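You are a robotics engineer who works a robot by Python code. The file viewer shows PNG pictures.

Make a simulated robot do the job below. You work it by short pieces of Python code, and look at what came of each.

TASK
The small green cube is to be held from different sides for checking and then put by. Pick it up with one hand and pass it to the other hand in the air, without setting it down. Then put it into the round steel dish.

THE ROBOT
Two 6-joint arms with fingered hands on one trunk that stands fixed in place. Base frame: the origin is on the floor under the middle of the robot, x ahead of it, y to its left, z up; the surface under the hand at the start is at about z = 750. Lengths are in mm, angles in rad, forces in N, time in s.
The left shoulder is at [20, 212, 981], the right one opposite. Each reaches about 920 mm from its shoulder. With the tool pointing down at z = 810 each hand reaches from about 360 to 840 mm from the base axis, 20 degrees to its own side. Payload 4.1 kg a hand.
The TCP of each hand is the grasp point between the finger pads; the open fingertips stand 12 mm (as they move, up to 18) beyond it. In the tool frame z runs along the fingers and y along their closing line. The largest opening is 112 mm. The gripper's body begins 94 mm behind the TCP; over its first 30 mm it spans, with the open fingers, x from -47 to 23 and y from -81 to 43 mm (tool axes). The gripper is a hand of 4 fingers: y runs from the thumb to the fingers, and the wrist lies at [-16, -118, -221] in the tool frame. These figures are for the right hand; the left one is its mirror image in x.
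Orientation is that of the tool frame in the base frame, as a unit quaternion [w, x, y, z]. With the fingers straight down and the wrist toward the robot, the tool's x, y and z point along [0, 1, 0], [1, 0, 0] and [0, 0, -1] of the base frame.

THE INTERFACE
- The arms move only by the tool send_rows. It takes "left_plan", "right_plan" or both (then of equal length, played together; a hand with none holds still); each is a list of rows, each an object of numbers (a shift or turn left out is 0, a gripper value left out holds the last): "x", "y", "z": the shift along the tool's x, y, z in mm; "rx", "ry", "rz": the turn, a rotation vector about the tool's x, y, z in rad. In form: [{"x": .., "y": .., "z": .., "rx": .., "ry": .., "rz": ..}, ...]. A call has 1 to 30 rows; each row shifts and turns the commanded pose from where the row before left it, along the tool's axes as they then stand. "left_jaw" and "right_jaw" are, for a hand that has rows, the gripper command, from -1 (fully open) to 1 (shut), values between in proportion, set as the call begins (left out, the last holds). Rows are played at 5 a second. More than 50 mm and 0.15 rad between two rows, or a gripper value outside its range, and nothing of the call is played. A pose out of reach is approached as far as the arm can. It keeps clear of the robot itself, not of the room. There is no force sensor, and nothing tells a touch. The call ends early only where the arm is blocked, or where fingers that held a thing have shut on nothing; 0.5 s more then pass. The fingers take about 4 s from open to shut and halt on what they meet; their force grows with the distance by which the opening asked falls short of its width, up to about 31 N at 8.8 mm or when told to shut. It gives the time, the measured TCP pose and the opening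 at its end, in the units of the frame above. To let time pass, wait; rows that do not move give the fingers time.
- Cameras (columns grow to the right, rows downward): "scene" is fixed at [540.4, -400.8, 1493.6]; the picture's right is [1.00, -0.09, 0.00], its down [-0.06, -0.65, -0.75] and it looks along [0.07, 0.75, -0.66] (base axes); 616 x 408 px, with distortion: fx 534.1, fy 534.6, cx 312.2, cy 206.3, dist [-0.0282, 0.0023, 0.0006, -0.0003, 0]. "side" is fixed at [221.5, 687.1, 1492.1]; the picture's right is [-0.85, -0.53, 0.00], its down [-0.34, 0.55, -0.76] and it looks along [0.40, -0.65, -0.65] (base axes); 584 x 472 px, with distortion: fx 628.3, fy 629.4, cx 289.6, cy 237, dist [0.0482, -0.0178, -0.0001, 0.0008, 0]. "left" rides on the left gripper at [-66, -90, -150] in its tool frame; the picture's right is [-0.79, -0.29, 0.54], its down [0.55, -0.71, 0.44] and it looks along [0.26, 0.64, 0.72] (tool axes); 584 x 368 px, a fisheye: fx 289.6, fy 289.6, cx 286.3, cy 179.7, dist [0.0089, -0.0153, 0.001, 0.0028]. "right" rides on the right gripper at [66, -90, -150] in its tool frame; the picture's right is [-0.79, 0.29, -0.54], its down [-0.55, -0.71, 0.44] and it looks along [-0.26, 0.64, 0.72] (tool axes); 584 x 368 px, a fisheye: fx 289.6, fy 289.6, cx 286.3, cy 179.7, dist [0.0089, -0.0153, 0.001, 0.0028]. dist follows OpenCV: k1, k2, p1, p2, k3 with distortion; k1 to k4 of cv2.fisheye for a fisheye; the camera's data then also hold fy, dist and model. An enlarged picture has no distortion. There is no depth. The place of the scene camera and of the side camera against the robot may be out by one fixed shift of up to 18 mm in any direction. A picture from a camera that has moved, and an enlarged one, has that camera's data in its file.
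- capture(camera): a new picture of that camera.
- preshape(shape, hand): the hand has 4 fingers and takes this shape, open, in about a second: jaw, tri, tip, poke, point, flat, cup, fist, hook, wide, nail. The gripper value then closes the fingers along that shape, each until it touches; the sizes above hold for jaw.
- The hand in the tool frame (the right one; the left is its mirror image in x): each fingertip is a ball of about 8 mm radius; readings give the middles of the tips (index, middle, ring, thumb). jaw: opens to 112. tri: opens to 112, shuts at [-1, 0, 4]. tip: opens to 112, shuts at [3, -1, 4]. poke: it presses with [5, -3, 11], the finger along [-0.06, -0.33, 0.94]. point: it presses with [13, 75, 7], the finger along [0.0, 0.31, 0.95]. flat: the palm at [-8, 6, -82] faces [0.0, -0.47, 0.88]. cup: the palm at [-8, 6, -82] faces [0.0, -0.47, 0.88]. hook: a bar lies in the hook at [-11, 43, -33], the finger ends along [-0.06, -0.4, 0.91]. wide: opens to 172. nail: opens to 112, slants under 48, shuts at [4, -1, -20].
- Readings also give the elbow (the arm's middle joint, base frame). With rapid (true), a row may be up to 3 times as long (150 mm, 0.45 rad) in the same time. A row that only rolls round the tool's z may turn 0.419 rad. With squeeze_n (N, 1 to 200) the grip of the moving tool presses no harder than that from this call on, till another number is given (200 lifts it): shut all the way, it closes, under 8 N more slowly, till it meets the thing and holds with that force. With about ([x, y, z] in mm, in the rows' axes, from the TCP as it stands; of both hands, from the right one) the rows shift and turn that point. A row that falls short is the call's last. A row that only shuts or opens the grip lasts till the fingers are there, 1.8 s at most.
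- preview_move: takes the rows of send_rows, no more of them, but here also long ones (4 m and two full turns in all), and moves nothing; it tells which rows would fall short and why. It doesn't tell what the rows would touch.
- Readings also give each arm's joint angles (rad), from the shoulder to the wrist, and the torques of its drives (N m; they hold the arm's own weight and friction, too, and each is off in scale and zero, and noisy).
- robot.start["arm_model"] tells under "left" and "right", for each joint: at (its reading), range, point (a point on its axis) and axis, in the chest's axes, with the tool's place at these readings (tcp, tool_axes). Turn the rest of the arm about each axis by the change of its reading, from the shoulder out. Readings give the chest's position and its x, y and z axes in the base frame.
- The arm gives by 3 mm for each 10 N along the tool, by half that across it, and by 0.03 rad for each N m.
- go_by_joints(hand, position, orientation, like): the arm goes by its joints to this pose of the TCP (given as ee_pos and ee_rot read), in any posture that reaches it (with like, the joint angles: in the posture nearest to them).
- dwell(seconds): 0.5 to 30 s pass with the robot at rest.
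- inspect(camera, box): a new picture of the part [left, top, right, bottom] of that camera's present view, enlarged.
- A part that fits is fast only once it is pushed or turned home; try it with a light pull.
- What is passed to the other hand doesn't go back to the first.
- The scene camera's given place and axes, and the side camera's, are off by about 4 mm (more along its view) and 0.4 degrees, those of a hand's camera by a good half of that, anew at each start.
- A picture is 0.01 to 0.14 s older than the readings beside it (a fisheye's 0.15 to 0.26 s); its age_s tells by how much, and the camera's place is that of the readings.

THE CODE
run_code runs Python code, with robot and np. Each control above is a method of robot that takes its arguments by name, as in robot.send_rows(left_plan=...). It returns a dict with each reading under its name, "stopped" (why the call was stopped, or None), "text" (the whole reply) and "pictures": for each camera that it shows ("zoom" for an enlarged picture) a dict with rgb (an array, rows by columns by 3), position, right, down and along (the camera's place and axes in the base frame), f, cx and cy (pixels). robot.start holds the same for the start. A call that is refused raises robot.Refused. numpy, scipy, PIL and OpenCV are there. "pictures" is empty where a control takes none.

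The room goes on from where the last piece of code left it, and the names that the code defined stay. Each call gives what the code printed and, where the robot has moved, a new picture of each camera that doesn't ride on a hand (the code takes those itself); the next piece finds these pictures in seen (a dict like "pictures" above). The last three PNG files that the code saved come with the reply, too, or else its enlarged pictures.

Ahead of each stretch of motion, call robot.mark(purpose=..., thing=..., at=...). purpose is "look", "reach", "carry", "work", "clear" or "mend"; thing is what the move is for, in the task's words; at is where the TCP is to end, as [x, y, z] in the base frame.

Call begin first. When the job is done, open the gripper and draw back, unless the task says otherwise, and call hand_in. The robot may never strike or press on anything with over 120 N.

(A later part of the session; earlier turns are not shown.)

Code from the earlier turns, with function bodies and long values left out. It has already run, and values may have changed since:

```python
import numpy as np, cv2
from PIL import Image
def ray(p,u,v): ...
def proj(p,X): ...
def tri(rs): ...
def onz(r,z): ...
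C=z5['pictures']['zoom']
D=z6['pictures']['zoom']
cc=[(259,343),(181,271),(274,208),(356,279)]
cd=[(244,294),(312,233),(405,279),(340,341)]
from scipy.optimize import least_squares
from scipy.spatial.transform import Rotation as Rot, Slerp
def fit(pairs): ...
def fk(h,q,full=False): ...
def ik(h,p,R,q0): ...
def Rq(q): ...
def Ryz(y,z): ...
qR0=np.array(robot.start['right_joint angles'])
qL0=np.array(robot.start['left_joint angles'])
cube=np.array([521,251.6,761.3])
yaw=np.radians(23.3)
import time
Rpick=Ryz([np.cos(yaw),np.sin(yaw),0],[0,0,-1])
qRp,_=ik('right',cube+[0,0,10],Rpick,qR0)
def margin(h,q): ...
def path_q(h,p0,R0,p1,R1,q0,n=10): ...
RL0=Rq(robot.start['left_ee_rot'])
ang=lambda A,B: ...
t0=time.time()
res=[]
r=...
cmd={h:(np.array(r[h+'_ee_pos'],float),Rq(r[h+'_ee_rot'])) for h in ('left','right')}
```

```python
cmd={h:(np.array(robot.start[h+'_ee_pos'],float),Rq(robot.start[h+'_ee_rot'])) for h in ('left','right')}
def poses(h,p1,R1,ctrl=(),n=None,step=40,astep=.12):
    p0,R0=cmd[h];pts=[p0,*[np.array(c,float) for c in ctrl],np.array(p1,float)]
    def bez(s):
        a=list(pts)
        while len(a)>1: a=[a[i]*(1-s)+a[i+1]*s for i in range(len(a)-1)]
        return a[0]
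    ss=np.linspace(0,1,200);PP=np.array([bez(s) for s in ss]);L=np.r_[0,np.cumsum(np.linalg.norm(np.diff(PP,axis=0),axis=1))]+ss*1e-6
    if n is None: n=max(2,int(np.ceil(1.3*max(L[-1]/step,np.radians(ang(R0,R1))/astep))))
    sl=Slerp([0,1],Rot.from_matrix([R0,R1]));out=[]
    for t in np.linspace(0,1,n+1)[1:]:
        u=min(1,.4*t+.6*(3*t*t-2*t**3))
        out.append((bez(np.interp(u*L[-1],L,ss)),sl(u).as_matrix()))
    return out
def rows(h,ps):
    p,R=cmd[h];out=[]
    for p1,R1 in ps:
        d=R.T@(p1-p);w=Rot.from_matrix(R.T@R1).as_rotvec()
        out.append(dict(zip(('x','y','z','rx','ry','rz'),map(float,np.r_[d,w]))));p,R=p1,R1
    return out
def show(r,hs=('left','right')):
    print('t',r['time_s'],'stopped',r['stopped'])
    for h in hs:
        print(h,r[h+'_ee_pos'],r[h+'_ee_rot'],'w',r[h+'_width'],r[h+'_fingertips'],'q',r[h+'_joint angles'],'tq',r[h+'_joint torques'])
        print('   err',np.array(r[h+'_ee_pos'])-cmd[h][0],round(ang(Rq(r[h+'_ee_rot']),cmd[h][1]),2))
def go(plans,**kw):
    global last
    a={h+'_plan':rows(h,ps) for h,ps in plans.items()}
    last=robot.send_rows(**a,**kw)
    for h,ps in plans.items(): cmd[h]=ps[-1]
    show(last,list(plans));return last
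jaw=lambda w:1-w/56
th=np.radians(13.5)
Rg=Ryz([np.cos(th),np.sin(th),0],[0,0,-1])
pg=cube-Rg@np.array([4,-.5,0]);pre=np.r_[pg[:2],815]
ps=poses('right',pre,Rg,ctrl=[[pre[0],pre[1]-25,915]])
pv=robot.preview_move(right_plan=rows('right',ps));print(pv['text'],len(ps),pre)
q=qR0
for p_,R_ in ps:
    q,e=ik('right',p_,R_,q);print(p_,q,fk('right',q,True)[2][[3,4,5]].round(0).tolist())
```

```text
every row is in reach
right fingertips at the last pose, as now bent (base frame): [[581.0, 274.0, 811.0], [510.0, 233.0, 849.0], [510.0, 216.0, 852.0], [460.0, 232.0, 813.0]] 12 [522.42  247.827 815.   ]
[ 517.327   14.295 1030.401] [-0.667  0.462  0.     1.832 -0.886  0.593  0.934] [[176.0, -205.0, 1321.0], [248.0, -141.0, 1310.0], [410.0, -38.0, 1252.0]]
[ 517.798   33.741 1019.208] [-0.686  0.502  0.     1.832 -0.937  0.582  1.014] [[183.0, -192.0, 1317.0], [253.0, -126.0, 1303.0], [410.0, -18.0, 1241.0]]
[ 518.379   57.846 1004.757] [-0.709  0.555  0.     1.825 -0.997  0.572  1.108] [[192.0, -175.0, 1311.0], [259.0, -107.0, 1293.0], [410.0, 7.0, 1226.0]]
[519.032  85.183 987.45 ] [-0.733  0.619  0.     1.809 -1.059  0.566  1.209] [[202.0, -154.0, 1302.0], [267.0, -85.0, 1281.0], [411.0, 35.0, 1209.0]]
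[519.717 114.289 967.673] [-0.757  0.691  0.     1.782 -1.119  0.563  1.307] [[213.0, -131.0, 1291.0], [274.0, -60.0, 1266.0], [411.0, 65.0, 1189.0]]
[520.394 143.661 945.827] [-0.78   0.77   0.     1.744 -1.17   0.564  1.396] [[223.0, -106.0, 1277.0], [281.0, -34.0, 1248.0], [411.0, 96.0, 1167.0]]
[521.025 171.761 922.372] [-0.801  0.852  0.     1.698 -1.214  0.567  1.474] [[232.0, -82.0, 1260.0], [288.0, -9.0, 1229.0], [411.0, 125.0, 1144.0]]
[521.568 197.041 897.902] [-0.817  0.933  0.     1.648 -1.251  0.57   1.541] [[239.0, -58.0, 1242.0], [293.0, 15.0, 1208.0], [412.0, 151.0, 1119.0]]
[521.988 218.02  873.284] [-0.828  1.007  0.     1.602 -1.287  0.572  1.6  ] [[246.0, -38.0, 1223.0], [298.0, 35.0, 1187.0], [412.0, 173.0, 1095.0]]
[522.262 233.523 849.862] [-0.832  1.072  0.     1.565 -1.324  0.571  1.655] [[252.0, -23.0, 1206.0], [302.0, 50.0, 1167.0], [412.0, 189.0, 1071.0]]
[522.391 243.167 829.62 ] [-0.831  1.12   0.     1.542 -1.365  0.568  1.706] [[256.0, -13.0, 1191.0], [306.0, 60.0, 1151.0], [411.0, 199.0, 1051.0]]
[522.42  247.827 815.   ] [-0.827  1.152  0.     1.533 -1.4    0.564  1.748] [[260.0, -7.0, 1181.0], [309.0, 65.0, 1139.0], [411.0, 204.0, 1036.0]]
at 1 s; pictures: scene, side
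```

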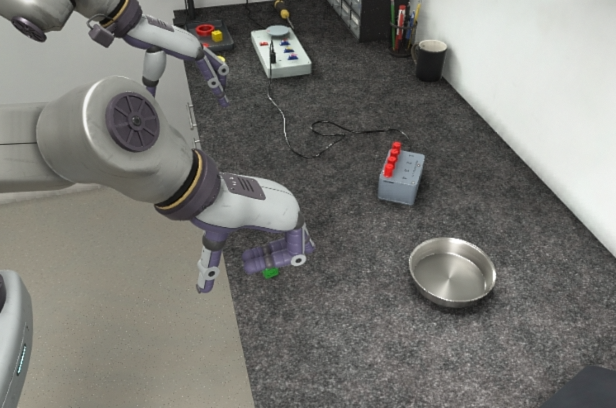

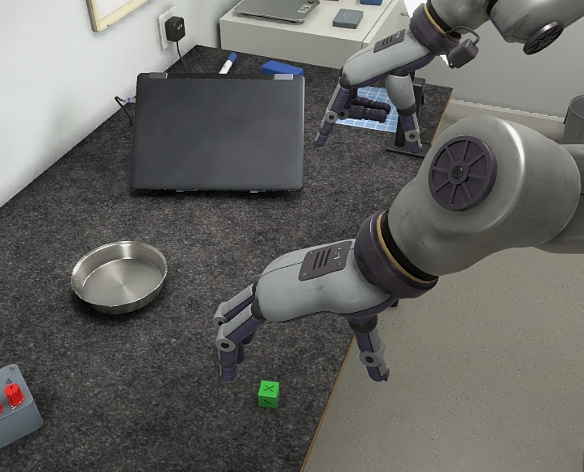

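```python
robot.mark(purpose='reach',thing='small green cube',at=[522,248,770])
go({'right':ps},right_jaw=jaw(46))
pr=robot.capture(camera='right')['pictures']['right']
Image.fromarray(pr['rgb']).resize((1168,736),Image.LANCZOS).save('right.png')
def zoom(cam,X,half,name=None,pic=None):
    p=pic or robot.capture(camera=cam)['pictures'][cam]
    u,v=proj(p,np.array(X,float))[0]
    hh,ww=p['rgb'].shape[:2]
    z=robot.inspect(camera=cam,box=[int(max(0,u-half)),int(max(0,v-half)),int(min(ww,u+half)),int(min(hh,v+half))])['pictures']['zoom']
    if name: Image.fromarray(z['rgb']).save(name)
    return z
SH=np.array([-2.3,12.6,8.5])
Z1=zoom('right',cube+[0,0,20],60,'a.png',pr)
Z2=zoom('side',cube+SH+[0,0,30],60,'b.png')
```

```text
t 3.7 stopped None
right [522.7, 248.1, 814.1] [0.0, 0.62, 0.785, -0.003] w 45.0 [[9.1, 30.4, 4.9], [-10.6, -16.2, -34.5], [-26.8, -21.1, -45.5], [-0.7, -31.8, 2.7]] q [-0.829, 1.155, 0.0, 1.527, -1.388, 0.567, 1.737] tq [-4.86, -23.36, 0.45, -5.1, -0.63, -0.06, 0.08]
   err [ 0.28   0.273 -0.9  ] 0.36
at 4 s; pictures: scene, side, right.png, a.png, b.png
```

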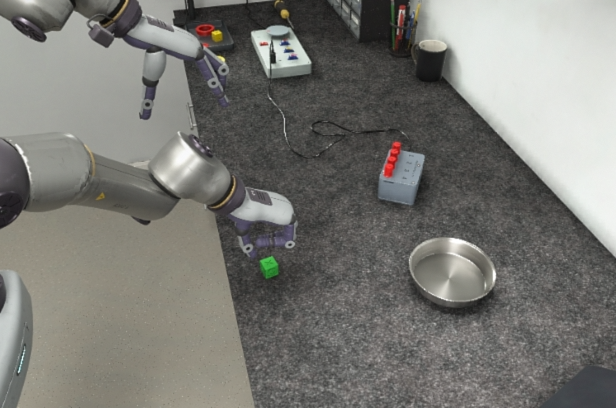

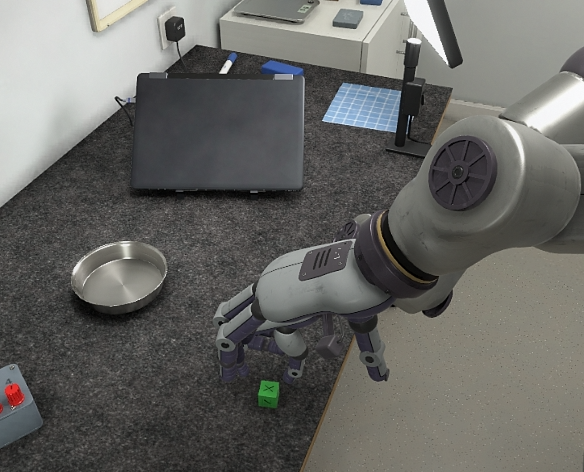

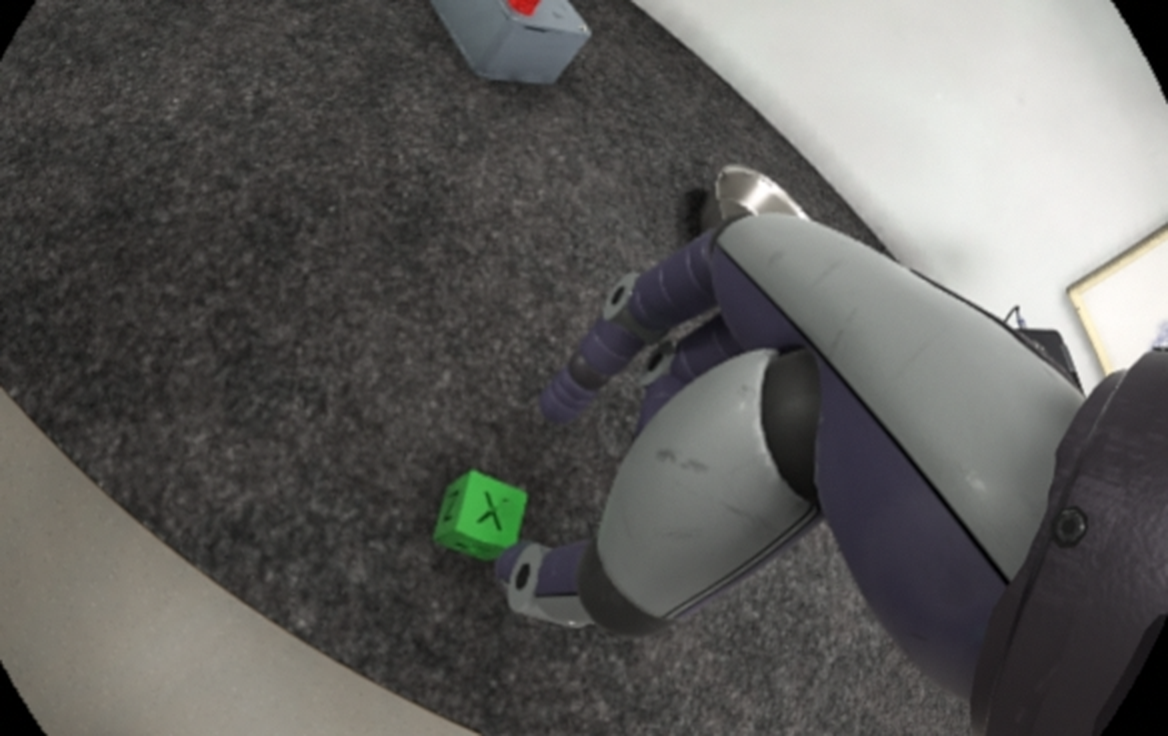

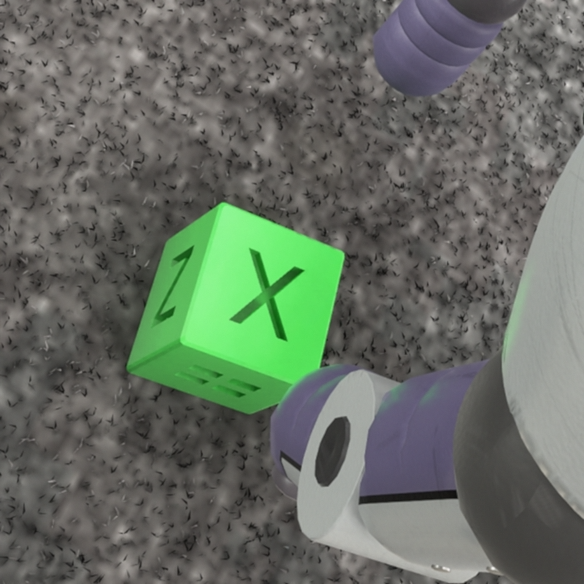

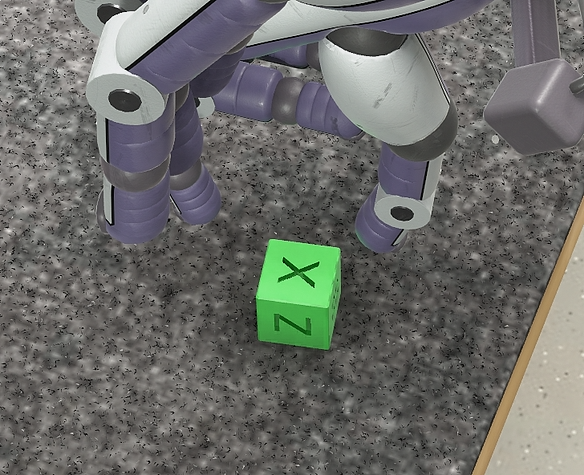

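```python
for uv,z in (((180,342),774),((221,201),774),((345,252),774),((126,371),749),((249,415),749)):
    print(onz(ray(Z1,*uv),z))
def tips(r,h): return np.array(r[h+'_ee_pos'])+np.array(r[h+'_fingertips'])@Rq(r[h+'_ee_rot']).T
T=tips(last,'right');print(T,proj(Z1,T),proj(Z2,T+SH))
for uv,c,d in zip(((180,342),(221,201),(345,252)),cc,cd):
    print(tri([ray(Z1,*uv),ray(C,*c),ray(D,*d)]))
```

```text
[500.985 259.727 774.   ]
[523.191 269.008 774.   ]
[532.428 246.732 774.   ]
[501.579 259.464 749.   ]
[510.455 237.466 749.   ]
[[550.146 263.972 809.023]
 [509.525 234.198 848.715]
 [508.553 217.355 859.798]
 [491.918 240.039 811.552]] [[431.273  42.884]
 [624.107 300.163]
 [786.226 384.654]
 [359.271 437.906]] [[197.321 193.734]
 [347.4   107.258]
 [377.388  51.906]
 [384.157 214.262]]
(array([504.554, 258.737, 771.344]), [2.3, 2.2, 0.2])
(array([527.297, 268.477, 770.976]), [2.2, 2.0, 0.4])
(array([537.131, 245.557, 770.493]), [2.3, 2.0, 0.5])
at 4 s; pictures: none, as the robot has not moved
```

```python
def cubepts(c,R,s=25):
    return np.array([c+R@(np.array([i,j,k])*s/2) for i in (-1,1) for j in (-1,1) for k in (-1,1)])
def draw(z,balls=(),cb=None,sh=0,name='a.png',sc=2):
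    im=cv2.resize(z['rgb'],None,fx=sc,fy=sc,interpolation=cv2.INTER_CUBIC).copy()
    u=np.random.RandomState(0).randn(600,3);u/=np.linalg.norm(u,axis=1)[:,None]
    for b in balls:
        pp=(proj(z,b+sh+8*u)*sc).astype(np.int32)
        cv2.polylines(im,[cv2.convexHull(pp)],True,(255,255,0),1)
    if cb is not None:
        pp=(proj(z,cubepts(*cb)+sh)*sc).astype(int)
        for i in range(8):
            for b in (1,2,4):
                if not i&b: cv2.line(im,tuple(map(int,pp[i])),tuple(map(int,pp[i|b])),(255,0,0),1)
    Image.fromarray(im).save(name)
Rc=Rot.from_euler('z',yaw).as_matrix()
Z3=zoom('scene',cube+SH+[0,0,30],40)
Z4=zoom('left',cube+[0,0,30],40)
draw(Z1,T,(cube,Rc),0,'a.png');draw(Z3,T,(cube,Rc),SH,'b.png');draw(Z4,T,(cube,Rc),0,'c.png')
```

```text
at 4 s; pictures: a.png, b.png, c.png
```

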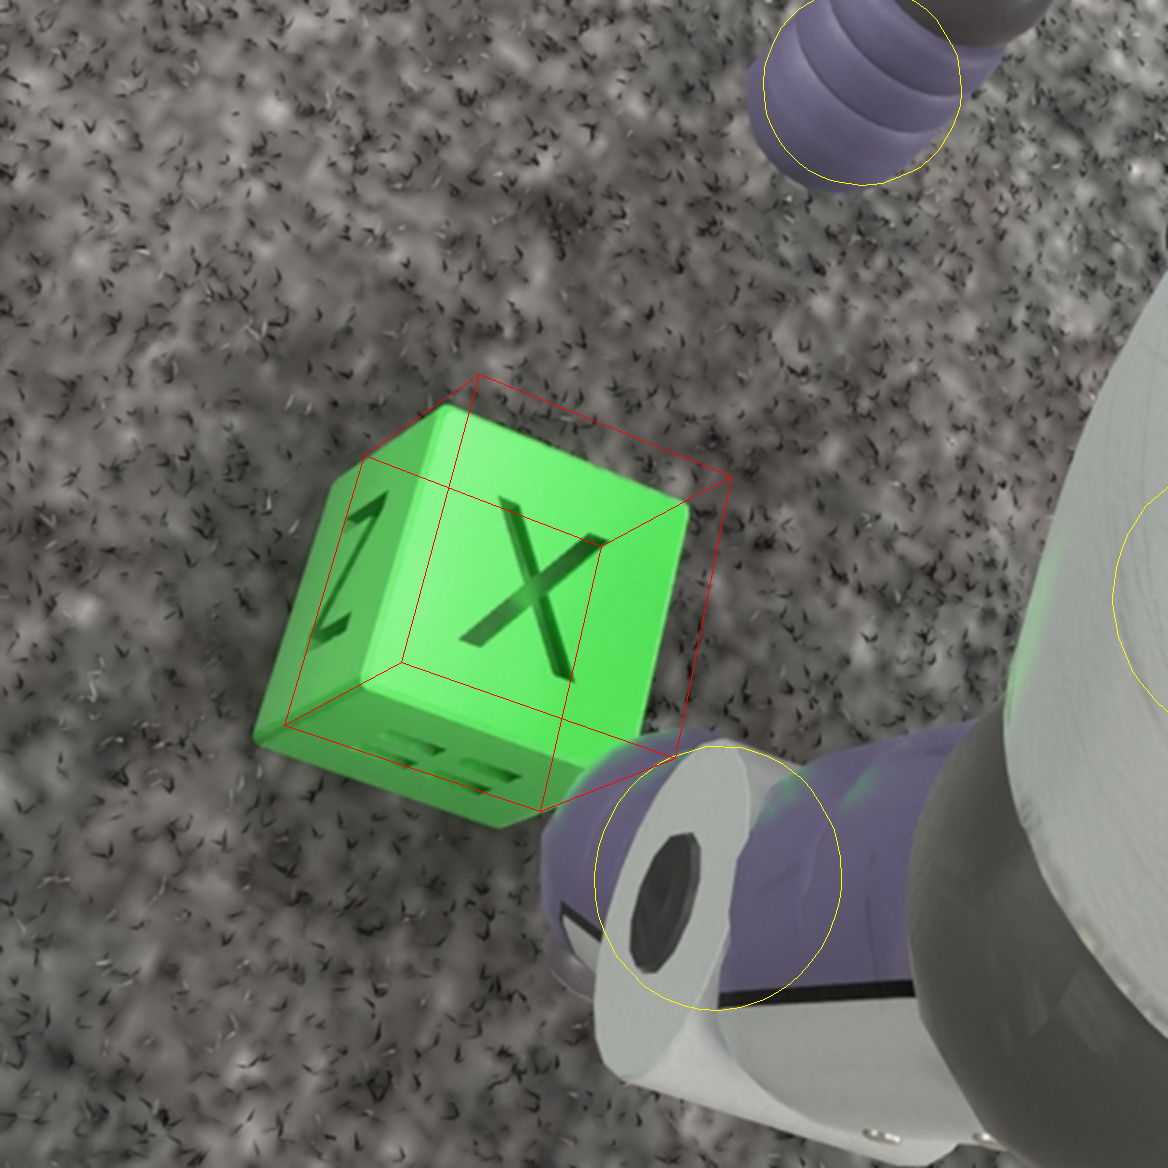

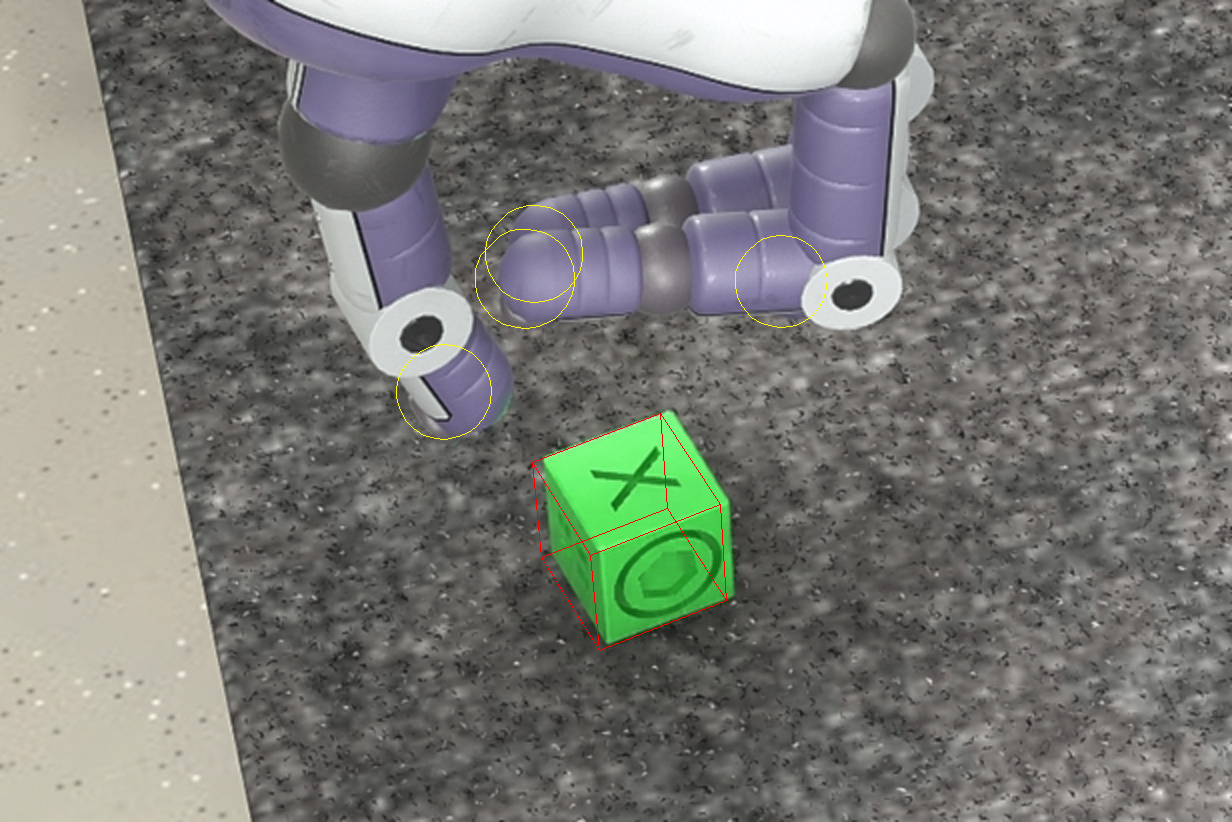

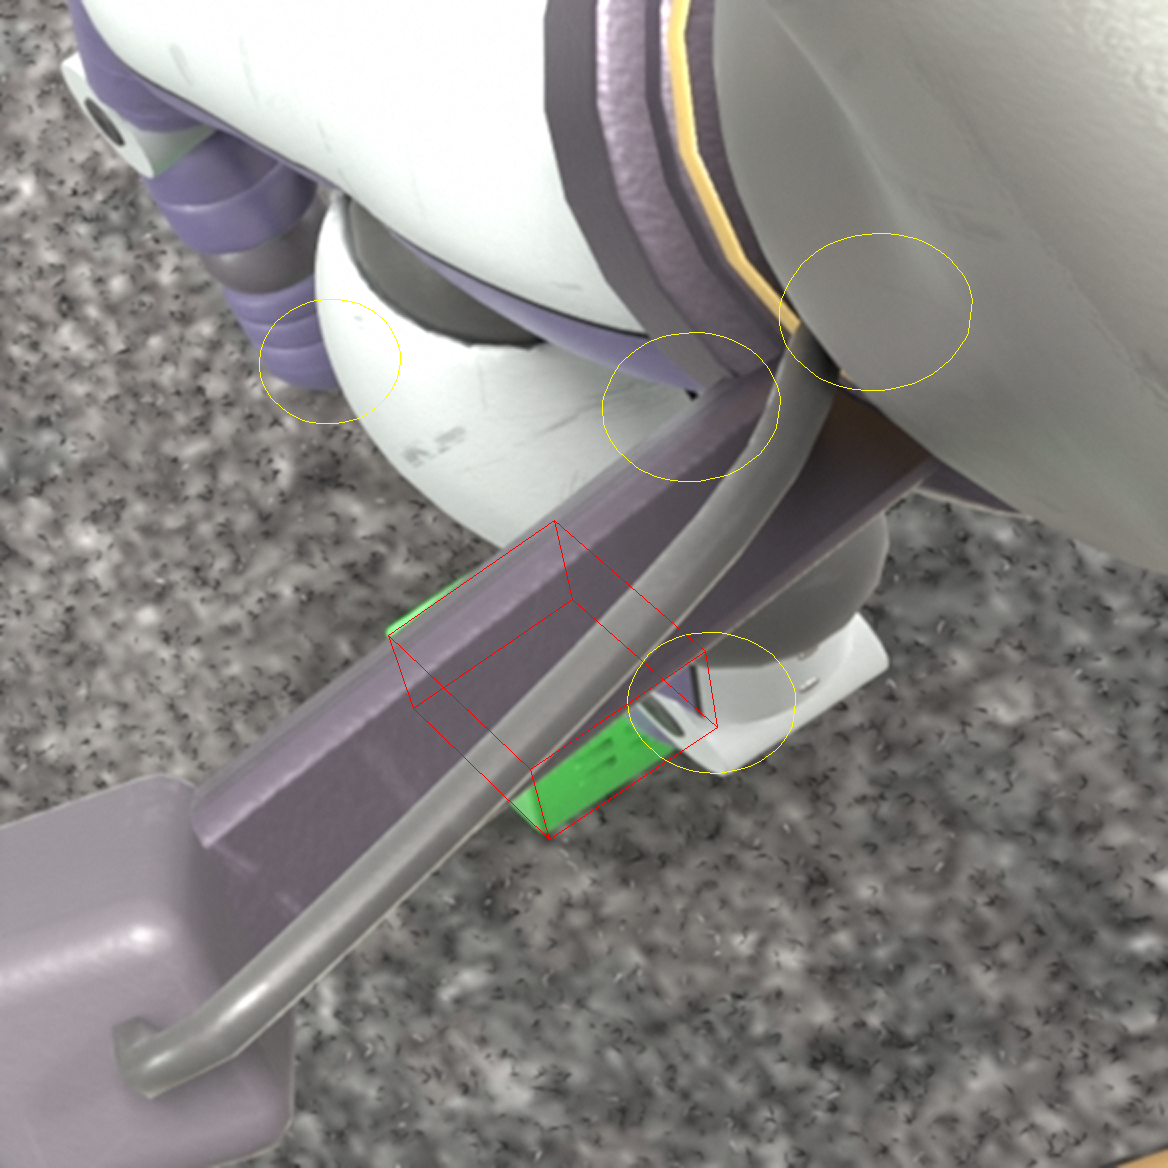

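```python
cube=np.array([519,252.3,761.])
pg=cube-Rg@np.array([3.7,-.7,6.5])
robot.mark(purpose='reach',thing='small green cube',at=pg.round().tolist())
go({'right':poses('right',pg,Rg,n=4)})
go({'right':[cmd['right']]},right_jaw=1,squeeze_n=10)
T=tips(last,'right')
Z1=zoom('right',cube+[0,0,5],50);Z2=zoom('side',cube+SH+[0,0,10],45);Z3=zoom('scene',cube+SH+[0,0,10],35)
draw(Z1,T,(cube,Rc),0,'a.png',1.5);draw(Z3,T,(cube,Rc),SH,'b.png',1.5);draw(Z2,T,(cube,Rc),SH,'c.png',1.5)
```

```text
t 4.9 stopped None
right [520.6, 248.6, 766.3] [0.001, 0.62, 0.785, -0.002] w 45.0 [[9.1, 30.4, 4.9], [-10.6, -16.2, -34.5], [-26.8, -21.1, -45.5], [-0.7, -31.8, 2.7]] q [-0.791, 1.225, 0.0, 1.553, -1.578, 0.543, 1.918] tq [-5.16, -23.11, -0.14, -4.79, -0.46, 0.12, 0.04]
   err [ 0.056 -0.266 -1.2  ] 0.28
t 6.8 stopped None
right [520.7, 248.7, 766.7] [0.0, 0.62, 0.785, -0.001] w 18.1 [[7.0, 14.4, 5.2], [-11.3, -19.6, -45.4], [-27.0, -23.8, -55.6], [-1.6, -20.2, 2.9]] q [-0.791, 1.225, 0.0, 1.553, -1.578, 0.543, 1.918] tq [-5.13, -22.94, 0.11, -4.62, -0.39, 0.17, 0.04]
   err [ 0.156 -0.166 -0.8  ] 0.15
at 7 s; pictures: scene, side, a.png, b.png, c.png
```

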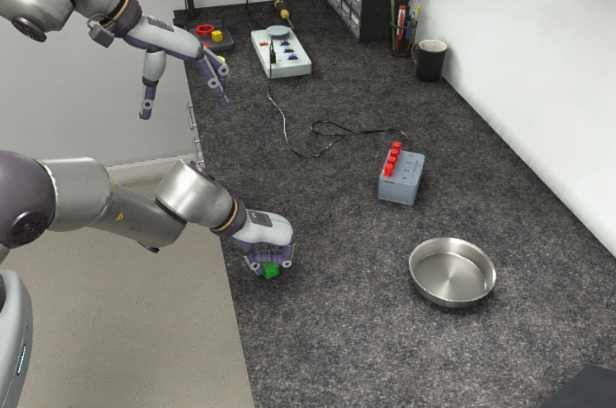

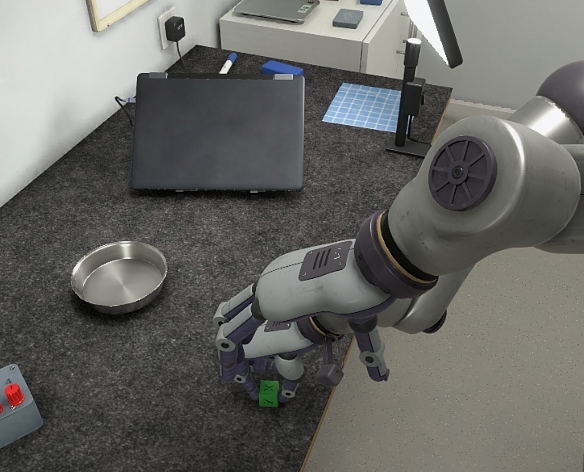

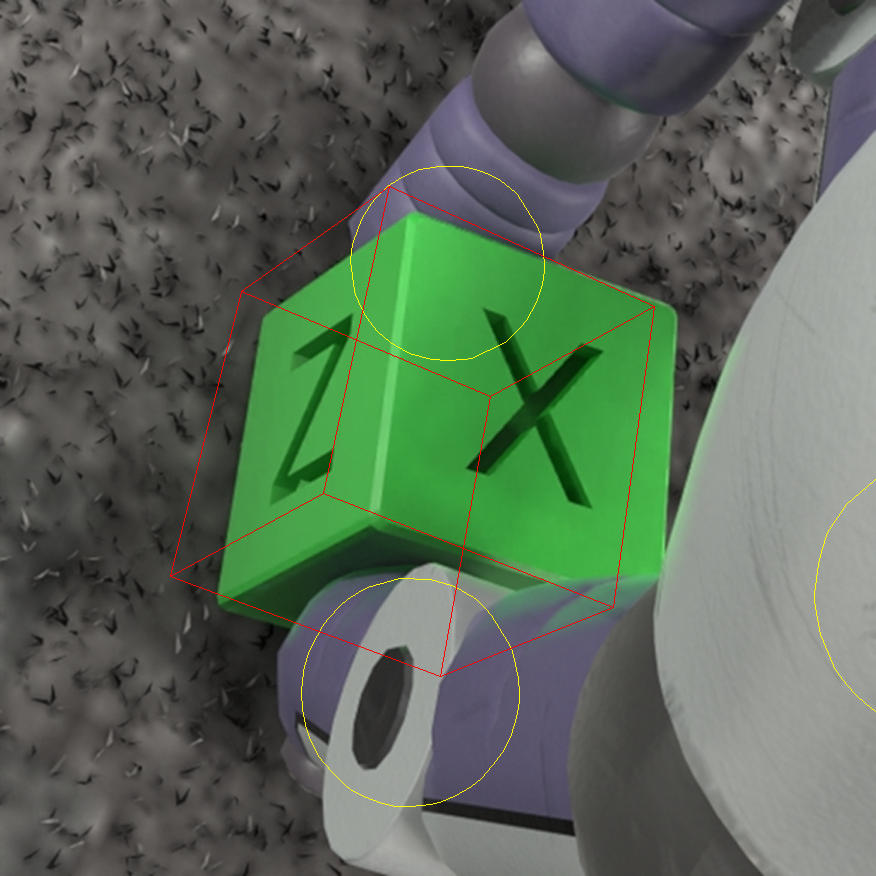

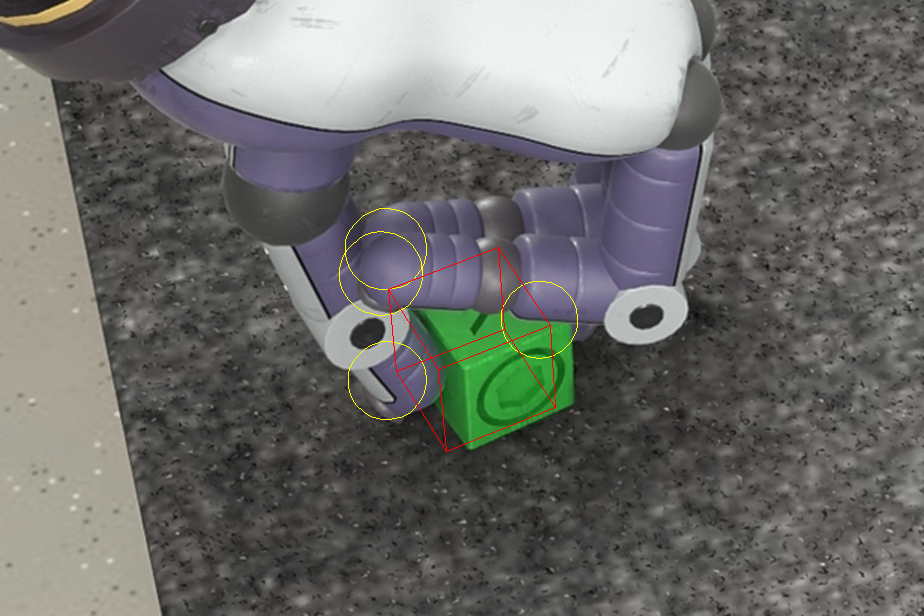

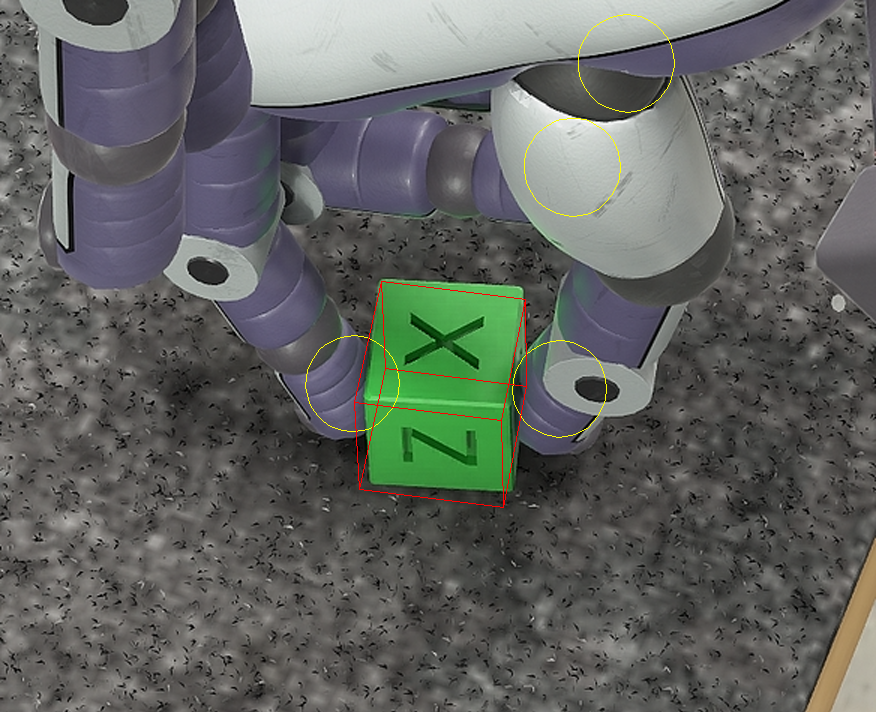

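```python
Rz=lambda d:Rot.from_euler('z',d,degrees=True).as_matrix()
Ry=lambda d:Rot.from_euler('y',d,degrees=True).as_matrix()
Rx=lambda d:Rot.from_euler('x',d,degrees=True).as_matrix()
Hc=np.array([610,140,950.])
RRh=Ryz([1,0,0],[0,1,0])@Rz(45)
qcur=np.array(last['right_joint angles'])
qrh,e=ik('right',Hc,RRh,[-0.353,0.94,0,1.747,-1.032,-0.511,2.56]);print(qrh,e)
lift=pg+[8,-8,70]
ql_,e=ik('right',lift,Rg,qcur)
for s in np.linspace(0,1,7):
    p_,R_=fk('right',ql_+(qrh-ql_)*s);print(p_,R_[:,2],p_+R_@[66,-90,-150])
ps=poses('right',Hc,RRh,ctrl=[pg+[0,0,120]])
print(robot.preview_move(right_plan=rows('right',ps))['text'])
q=qcur
for p_,R_ in ps:
    q,e=ik('right',p_,R_,q);print(p_,q,round(e,4))
Rcube=RRh@Rz(-15)
RLh=Ryz(Rcube[:,0],-Rcube[:,2])@Ry(25)@Rz(-14)
print(RLh)
for back in (0,70):
    qlh,e=ik('left',Hc-back*RLh[:,2],RLh,[0.307,0.85,0,1.934,-1.197,-1.358,0.81]);print(qlh,e)
for s in np.linspace(0,1,7):
    p_,R_,J=fk('left',qL0+(qlh-qL0)*s,True);print(p_,R_[:,2],J[5])
```

```text
[-0.331  0.881  0.     1.817 -1.044 -0.525  2.55 ] 1.5200811347104287e-09
[528.544 240.866 837.5  ] [-0.  0. -1.] [425.628 284.03  987.498]
[534.996 237.015 834.461] [-0.119  0.238 -0.964] [ 457.561  253.96  1003.786]
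[543.447 230.948 842.115] [-0.195  0.473 -0.859] [ 489.996  215.942 1020.642]
[555.296 220.352 859.378] [-0.22   0.685 -0.694] [ 521.601  169.706 1036.165]
[570.932 202.898 884.545] [-0.191  0.854 -0.484] [ 550.579  115.715 1048.677]
[589.698 176.577 915.51 ] [-0.113  0.963 -0.246] [ 574.979   55.189 1056.94 ]
[610. 140. 950.] [-0.  1.  0.] [ 593.03    -9.998 1060.304]
every row is in reach
right fingertips at the last pose, as now bent (base frame): [[625.0, 144.0, 945.0], [588.0, 94.0, 957.0], [574.0, 84.0, 948.0], [595.0, 142.0, 964.0]]
[520.601 248.797 773.477] [-0.784  1.207  0.     1.564 -1.571  0.518  1.941] 0.0
[520.855 248.488 781.432] [-0.774  1.184  0.     1.576 -1.551  0.486  1.962] 0.0
[521.454 247.758 791.119] [-0.762  1.157  0.     1.59  -1.528  0.447  1.988] 0.0
[522.564 246.408 802.261] [-0.746  1.126  0.     1.606 -1.502  0.4    2.017] 0.0
[524.348 244.236 814.546] [-0.726  1.094  0.     1.625 -1.474  0.348  2.051] 0.0
[526.954 241.065 827.624] [-0.703  1.06   0.     1.644 -1.446  0.29   2.087] 0.0
[530.484 236.769 841.112] [-0.676  1.027  0.     1.664 -1.42   0.228  2.128] 0.0
[534.977 231.302 854.623] [-0.645  0.996  0.     1.684 -1.4    0.161  2.176] 0.0
[540.394 224.71  867.794] [-0.607  0.967  0.     1.705 -1.408  0.089  2.251] 0.0
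[546.624 217.127 880.322] [-0.601  0.946  0.     1.705 -1.123  0.034  2.062] 0.0
[553.499 208.761 891.986] [-0.551  0.923  0.     1.734 -1.226 -0.047  2.224] 0.0
[560.815 199.858 902.643] [-0.514  0.907  0.     1.751 -1.215 -0.12   2.281] 0.0
[568.352 190.685 912.221] [-0.479  0.894  0.     1.765 -1.193 -0.19   2.328] 0.0
[575.891 181.51  920.703] [-0.447  0.886  0.     1.778 -1.168 -0.256  2.37 ] 0.0
[583.218 172.593 928.101] [-0.418  0.881  0.     1.788 -1.143 -0.318  2.409] 0.0
[590.132 164.179 934.448] [-0.393  0.879  0.     1.797 -1.118 -0.374  2.446] 0.0
[596.442 156.499 939.781] [-0.372  0.878  0.     1.804 -1.095 -0.424  2.479] 0.0
[601.969 149.774 944.136] [-0.354  0.879  0.     1.81  -1.075 -0.466  2.508] 0.0
[606.542 144.209 947.538] [-0.341  0.88   0.     1.814 -1.057 -0.5    2.532] 0.0
[610. 140. 950.] [-0.331  0.881  0.     1.817 -1.044 -0.525  2.55 ] 0.0
[[ 0.641  0.675  0.366]
 [ 0.41   0.102 -0.906]
 [-0.649  0.731 -0.211]]
[ 0.249  0.857  0.     2.038 -1.053 -1.475  0.702] 4.195385945214033e-10
[ 0.397  0.77   0.     2.072 -1.202 -1.488  0.768] 4.077403899446733e-11
[ 398.83   361.274 1039.415] [ 0.  0. -1.] [ 281.23   340.112 1260.757]
[ 470.847  318.617 1017.232] [ 0.111 -0.125 -0.986] [ 327.697  345.957 1222.244]
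[526.209 274.965 995.991] [ 0.198 -0.289 -0.937] [ 367.815  355.054 1174.222]
[564.142 235.865 979.177] [ 0.261 -0.475 -0.841] [ 399.763  366.331 1117.841]
[585.419 207.376 968.971] [ 0.305 -0.659 -0.688] [ 422.073  378.436 1054.564]
[591.66  195.178 965.192] [ 0.338 -0.812 -0.475] [433.705 389.81  986.12 ]
[584.38  203.442 964.792] [ 0.366 -0.906 -0.211] [434.118 398.777 914.446]
at 7 s; pictures: scene, side
```

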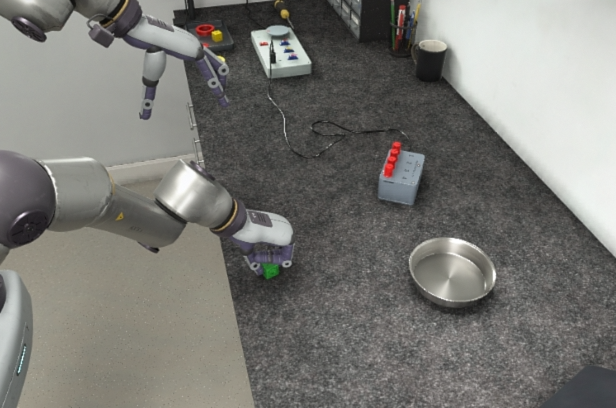

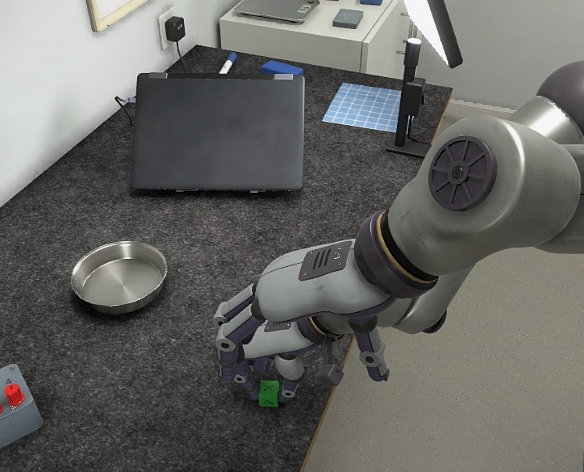

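```python
robot.mark(purpose='carry',thing='small green cube',at=Hc.tolist())
lift=pg+[8,-8,75]
go({'right':poses('right',lift,Rg,ctrl=[pg+[0,0,40]],n=4)})
T=tips(last,'right');c=T[[0,3]].mean(0)
Z1=zoom('right',c,50,'a.png');Z2=zoom('side',c+SH,45,'c.png');Z3=zoom('scene',c+SH,35,'b.png')
```

```text
t 8.1 stopped None
right [528.9, 239.3, 843.4] [0.0, 0.619, 0.785, -0.001] w 20.0 [[7.0, 14.4, 5.2], [-11.1, -20.3, -54.5], [-28.2, -23.4, -62.1], [-1.6, -20.2, 2.9]] q [-0.833, 1.108, 0.0, 1.51, -1.292, 0.581, 1.623] tq [-5.35, -21.49, 0.07, -5.53, -0.6, 0.12, 0.02]
   err [ 0.356 -1.566  0.9  ] 0.12
at 8 s; pictures: scene, side, a.png, c.png, b.png
```

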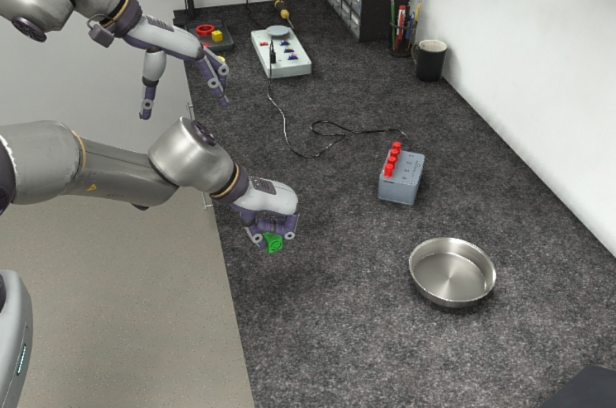

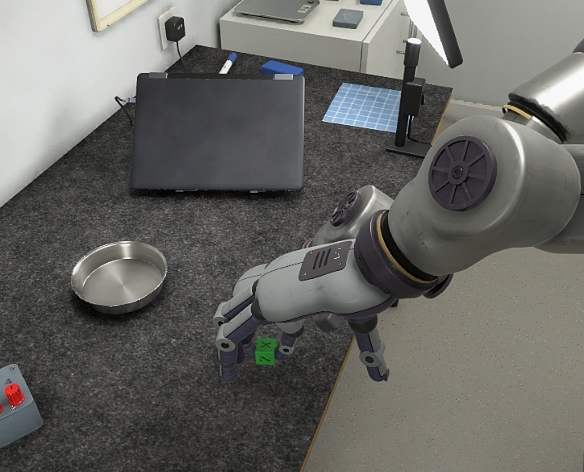

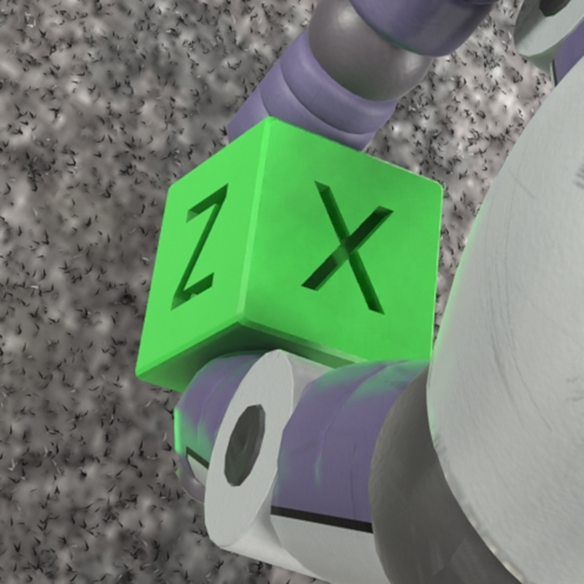

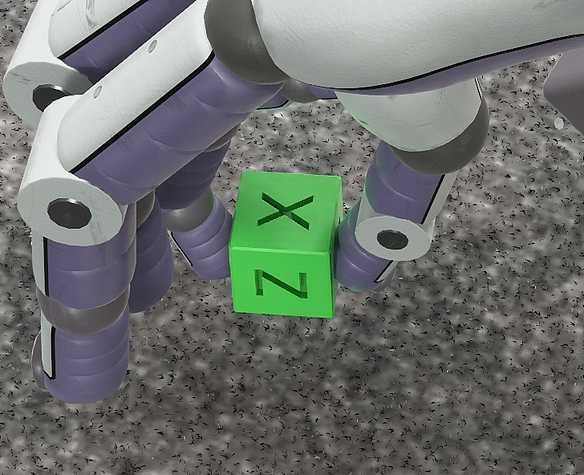

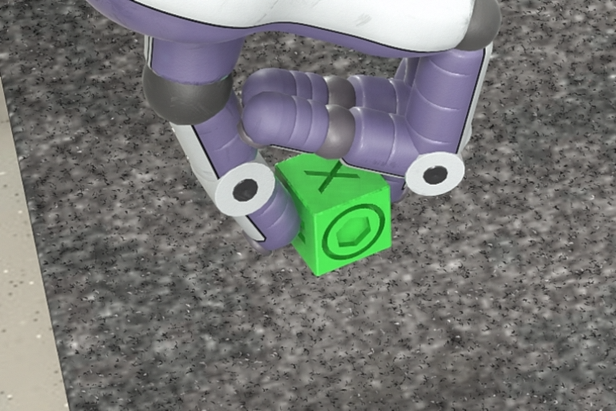

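```python
def fitcube(obs,c0,R0):
    def f(v):
        R=R0@Rot.from_rotvec(v[3:]).as_matrix();o=[]
        for z,sh,d in obs:
            for k,uv in d.items():
                o_,d_=ray(z,*uv);X=v[:3]+sh+R@(np.array(k)*12.4)
                o+=list(np.cross(X-o_,d_))
        return o
    s=least_squares(f,np.r_[c0,0,0,0]);return s.x[:3],R0@Rot.from_rotvec(s.x[3:]).as_matrix(),np.abs(s.fun).max()
def inhand(h,c,R,r=None):
    r=r or last;Rt=Rq(r[h+'_ee_rot'])
    return Rt.T@(c-np.array(r[h+'_ee_pos'])),Rt.T@R
o1=(Z1,0,{(-1,1,1):(241,320),(1,1,1):(270,115),(1,-1,1):(443,183),(1,1,-1):(169,187),(-1,1,-1):(134,377)})
o2=(Z2,SH,{(-1,1,1):(329,252),(1,1,1):(229,246),(1,-1,1):(241,171),(-1,-1,1):(341,177),(1,1,-1):(234,312),(-1,1,-1):(333,318)})
o3=(Z3,SH,{(-1,1,1):(274,166),(-1,-1,1):(313,214),(1,-1,1):(390,184),(-1,-1,-1):(317,276),(1,-1,-1):(392,246)})
for ob in ([o1],[o2],[o3],[o2,o3]):
    c_,R_,e=fitcube(ob,c,Rc);print(c_,Rot.from_matrix(R_).as_euler('ZYX',degrees=True),e,inhand('right',c_,R_)[0])
```

```text
[527.157 241.12  835.822] [26.347  1.432  0.401] 0.09701469592708634 [ 2.186 -1.259  7.577]
[532.845 234.464 825.476] [26.57   1.213  1.825] 0.2295894624745074 [-5.601  2.737 17.926]
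[531.599 246.832 833.471] [26.299  1.225 -1.898] 0.2827105978205964 [6.707 4.397 9.914]
[529.464 242.214 837.143] [29.435  0.577 -1.065] 2.3383049028558105 [2.71  1.238 6.251]
at 8 s; pictures: none, as the robot has not moved
```

```python
def quat(R):
    x,y,z,w=Rot.from_matrix(R).as_quat();return [float(w),float(x),float(y),float(z)]
def goj(h,p,R,like):
    global last
    last=robot.go_by_joints(hand=h,position=[float(v) for v in p],orientation=quat(R),like=[float(v) for v in like])
    cmd[h]=(np.array(p,float),R);show(last,[h])
c_,R_,e=fitcube([o1],c,Rc);cR,RcR=inhand('right',c_,R_)
robot.mark(purpose='carry',thing='small green cube',at=Hc.tolist())
goj('right',Hc,RRh,qrh)
robot.mark(purpose='reach',thing='small green cube',at=[611,155,953])
last=robot.preshape(shape='tip',hand='left');show(last)
Rt=Rq(last['right_ee_rot']);cw=np.array(last['right_ee_pos'])+Rt@cR;Rw=Rt@RcR;T=tips(last,'right')
Z1=zoom('right',cw,50);Z2=zoom('side',cw+SH,45);Z3=zoom('scene',cw+SH,35);Z4=zoom('left',cw,40)
draw(Z1,T,(cw,Rw),0,'a.png',1.);draw(Z2,T,(cw,Rw),SH,'b.png',1.);draw(Z4,T,(cw,Rw),0,'c.png',1.)
```

```text
Traceback (most recent call last):
  File "code19", line 10, in <module>
    goj('right',Hc,RRh,qrh)
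    ~~~^^^^^^^^^^^^^^^^^^^^
  File "code19", line 6, in goj
    last=robot.go_by_joints(hand=h,position=[float(v) for v in p],orientation=quat(R),like=[float(v) for v in like])
Refused: it found no way there; nothing moved
at 8 s; pictures: scene, side
```

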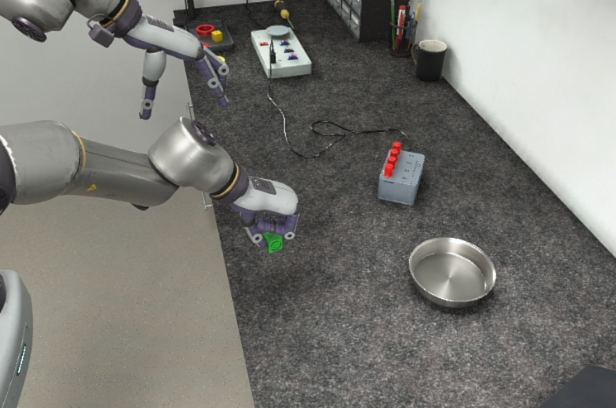

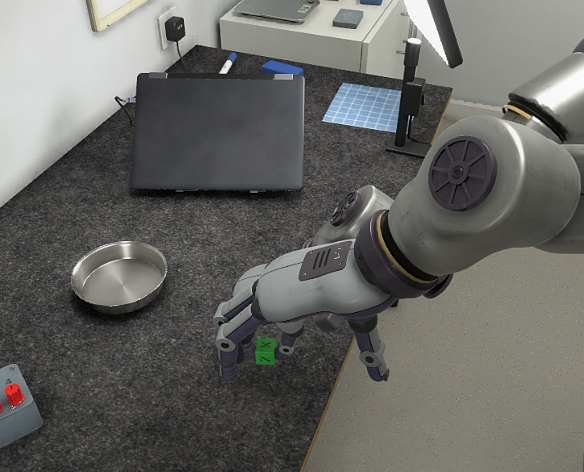

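```python
def jposes(h,p1,R1,like,n,t0=0.,t1=1.):
    p0,R0=cmd[h]
    q0,_=ik(h,p0,R0,last[h+'_joint angles']);q1,e=ik(h,p1,R1,like);assert e<2e-3,e
    out=[];Q=[]
    for t in np.linspace(0,1,n+1)[1:]:
        t=np.clip((t-t0)/(t1-t0),0,1);u=.5*t+.5*(3*t*t-2*t**3)
        q=q0+(q1-q0)*u;p,R=fk(h,q);out.append((p,Rot.from_matrix(R).as_matrix()));Q.append(q)
    out[-1]=(np.array(p1,float),R1)
    return out,Q
def spheres(h,p,R,w):
    m=1 if h=='right' else -1;y=w/2+8
    S=[(9,y,4,9),(11,(y+45)/2+3,-18,10),(13,48,-40,12),(14,40,-80,14),(0,-y,3,9),(0,-y-8,-20,12),(0,-y/2-35,-50,15),(0,-50,-85,25),
       (-11,-16,-34,9),(-27,-19,-38,9),(-11,15,-35,10),(-30,12,-38,10),(-11,42,-38,12),(-38,40,-42,12),
       (-12,10,-105,38),(-14,-30,-130,40),(-16,-70,-160,45),(-16,-118,-221,70),(72,-103,-165,30)]
    S=np.array(S,float);S[:,0]*=m
    return p+S[:,:3]@R.T,S[:,3]
def clear(L,Rr,wl,wr):
    a,ra=spheres('left',*L,wl);b,rb=spheres('right',*Rr,wr)
    d=np.linalg.norm(a[:,None]-b[None],axis=2)-ra[:,None]-rb[None]
    return round(d.min(),1),tuple(map(int,np.unravel_index(d.argmin(),d.shape)))
cw=Hc+RRh@cR;Rw=RRh@RcR   # cube axes: 0 = right pinch line, 1 = free pair, 2 = toward the right palm
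print(cw,Rw)
PHI=25
def leftgrasp(cw,Rw):
    R=Ryz(Rw[:,1],Rw[:,2])@Ry(PHI)@Rz(-13)
    return cw-R@np.array([-3,-1,6.5]),R
pLh,RLh=leftgrasp(cw,Rw);print(pLh,RLh,clear((pLh,RLh),(Hc,RRh),25,25))
preL=pLh-50*RLh[:,2]
n=20
psR,QR=jposes('right',Hc,RRh,qrh,n,0,.8)
psL,QL=jposes('left',preL,RLh,qlh,n,.15,1)
for a,b,qa,qb in zip(psL,psR,QL,QR): print(a[0],b[0],clear(a,b,112,25),qa[5].round(2),qb[5].round(2))
for h,p_ in (('left',psL),('right',psR)):
    rr=np.array([list(d.values()) for d in rows(h,p_)]);print(np.linalg.norm(rr[:,:3],axis=1).max(),np.linalg.norm(rr[:,3:],axis=1).max())
print(robot.preview_move(left_plan=rows('left',psL+[(pLh,RLh)]),right_plan=rows('right',psR+[psR[-1]]))['text'])
```

```text
[610.655 147.577 952.436] [[ 0.847  0.532  0.015]
 [ 0.023 -0.008 -1.   ]
 [-0.532  0.847 -0.019]]
[610.793 154.796 952.77 ] [[ 0.622  0.69   0.372]
 [ 0.434  0.092 -0.896]
 [-0.652  0.718 -0.242]] (np.float64(9.2), (0, 4))
[ 398.7  360.9 1039.3] [530.073 240.156 840.758] (np.float64(65.3), (4, 18)) 0.6 0.54
[ 398.7  360.9 1039.3] [532.04  239.187 839.308] (np.float64(68.8), (1, 18)) 0.6 0.49
[ 398.7  360.9 1039.3] [534.458 237.892 838.713] (np.float64(74.9), (1, 18)) 0.6 0.43
[ 414.583  352.362 1034.961] [537.397 236.147 839.493] (np.float64(76.0), (2, 18)) 0.53 0.36
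[ 433.83   341.293 1029.368] [540.967 233.766 842.061] (np.float64(76.5), (2, 18)) 0.44 0.28
[ 455.278  327.934 1022.689] [545.287 230.515 846.682] (np.float64(78.9), (2, 18)) 0.33 0.2
[ 477.747  312.632 1015.172] [550.447 226.141 853.431] (np.float64(83.7), (2, 18)) 0.21 0.11
[ 500.102  295.876 1007.154] [556.465 220.414 862.193] (np.float64(91.3), (2, 18)) 0.08 0.03
[521.32  278.301 999.041] [563.263 213.184 872.672] (np.float64(101.2), (2, 18)) -0.05 -0.06
[540.559 260.663 991.271] [570.656 204.423 884.424] (np.float64(97.3), (4, 6)) -0.2 -0.14
[557.199 243.792 984.255] [578.369 194.275 896.904] (np.float64(79.2), (4, 4)) -0.35 -0.22
[570.869 228.509 978.316] [586.066 183.069 909.52 ] (np.float64(61.4), (4, 4)) -0.5 -0.3
[581.437 215.539 973.637] [593.391 171.318 921.674] (np.float64(51.7), (4, 4)) -0.65 -0.37
[588.988 205.419 970.235] [600.005 159.694 932.801] (np.float64(50.8), (4, 4)) -0.79 -0.43
[593.777 198.42  967.974] [605.619 148.978 942.393] (np.float64(56.0), (4, 4)) -0.93 -0.48
[596.189 194.512 966.609] [610. 140. 950.] (np.float64(58.4), (0, 4)) -1.06 -0.53
[596.697 193.358 965.845] [610. 140. 950.] (np.float64(59.5), (0, 4)) -1.18 -0.53
[595.83  194.359 965.414] [610. 140. 950.] (np.float64(61.0), (4, 4)) -1.28 -0.53
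[594.146 196.732 965.12 ] [610. 140. 950.] (np.float64(61.8), (4, 4)) -1.37 -0.53
[592.205 199.608 964.868] [610. 140. 950.] (np.float64(63.2), (4, 4)) -1.44 -0.53
29.06488363152404 0.11328322300565427
18.546663062325702 0.14275892146616562
every row is in reach
left fingertips at the last pose, as now bent (base frame): [[648.0, 152.0, 1004.0], [663.0, 162.0, 990.0], [676.0, 175.0, 976.0], [567.0, 147.0, 905.0]]
right fingertips at the last pose, as now bent (base frame): [[625.0, 144.0, 945.0], [588.0, 84.0, 957.0], [573.0, 76.0, 947.0], [595.0, 142.0, 964.0]]
at 8 s; pictures: scene, side
```

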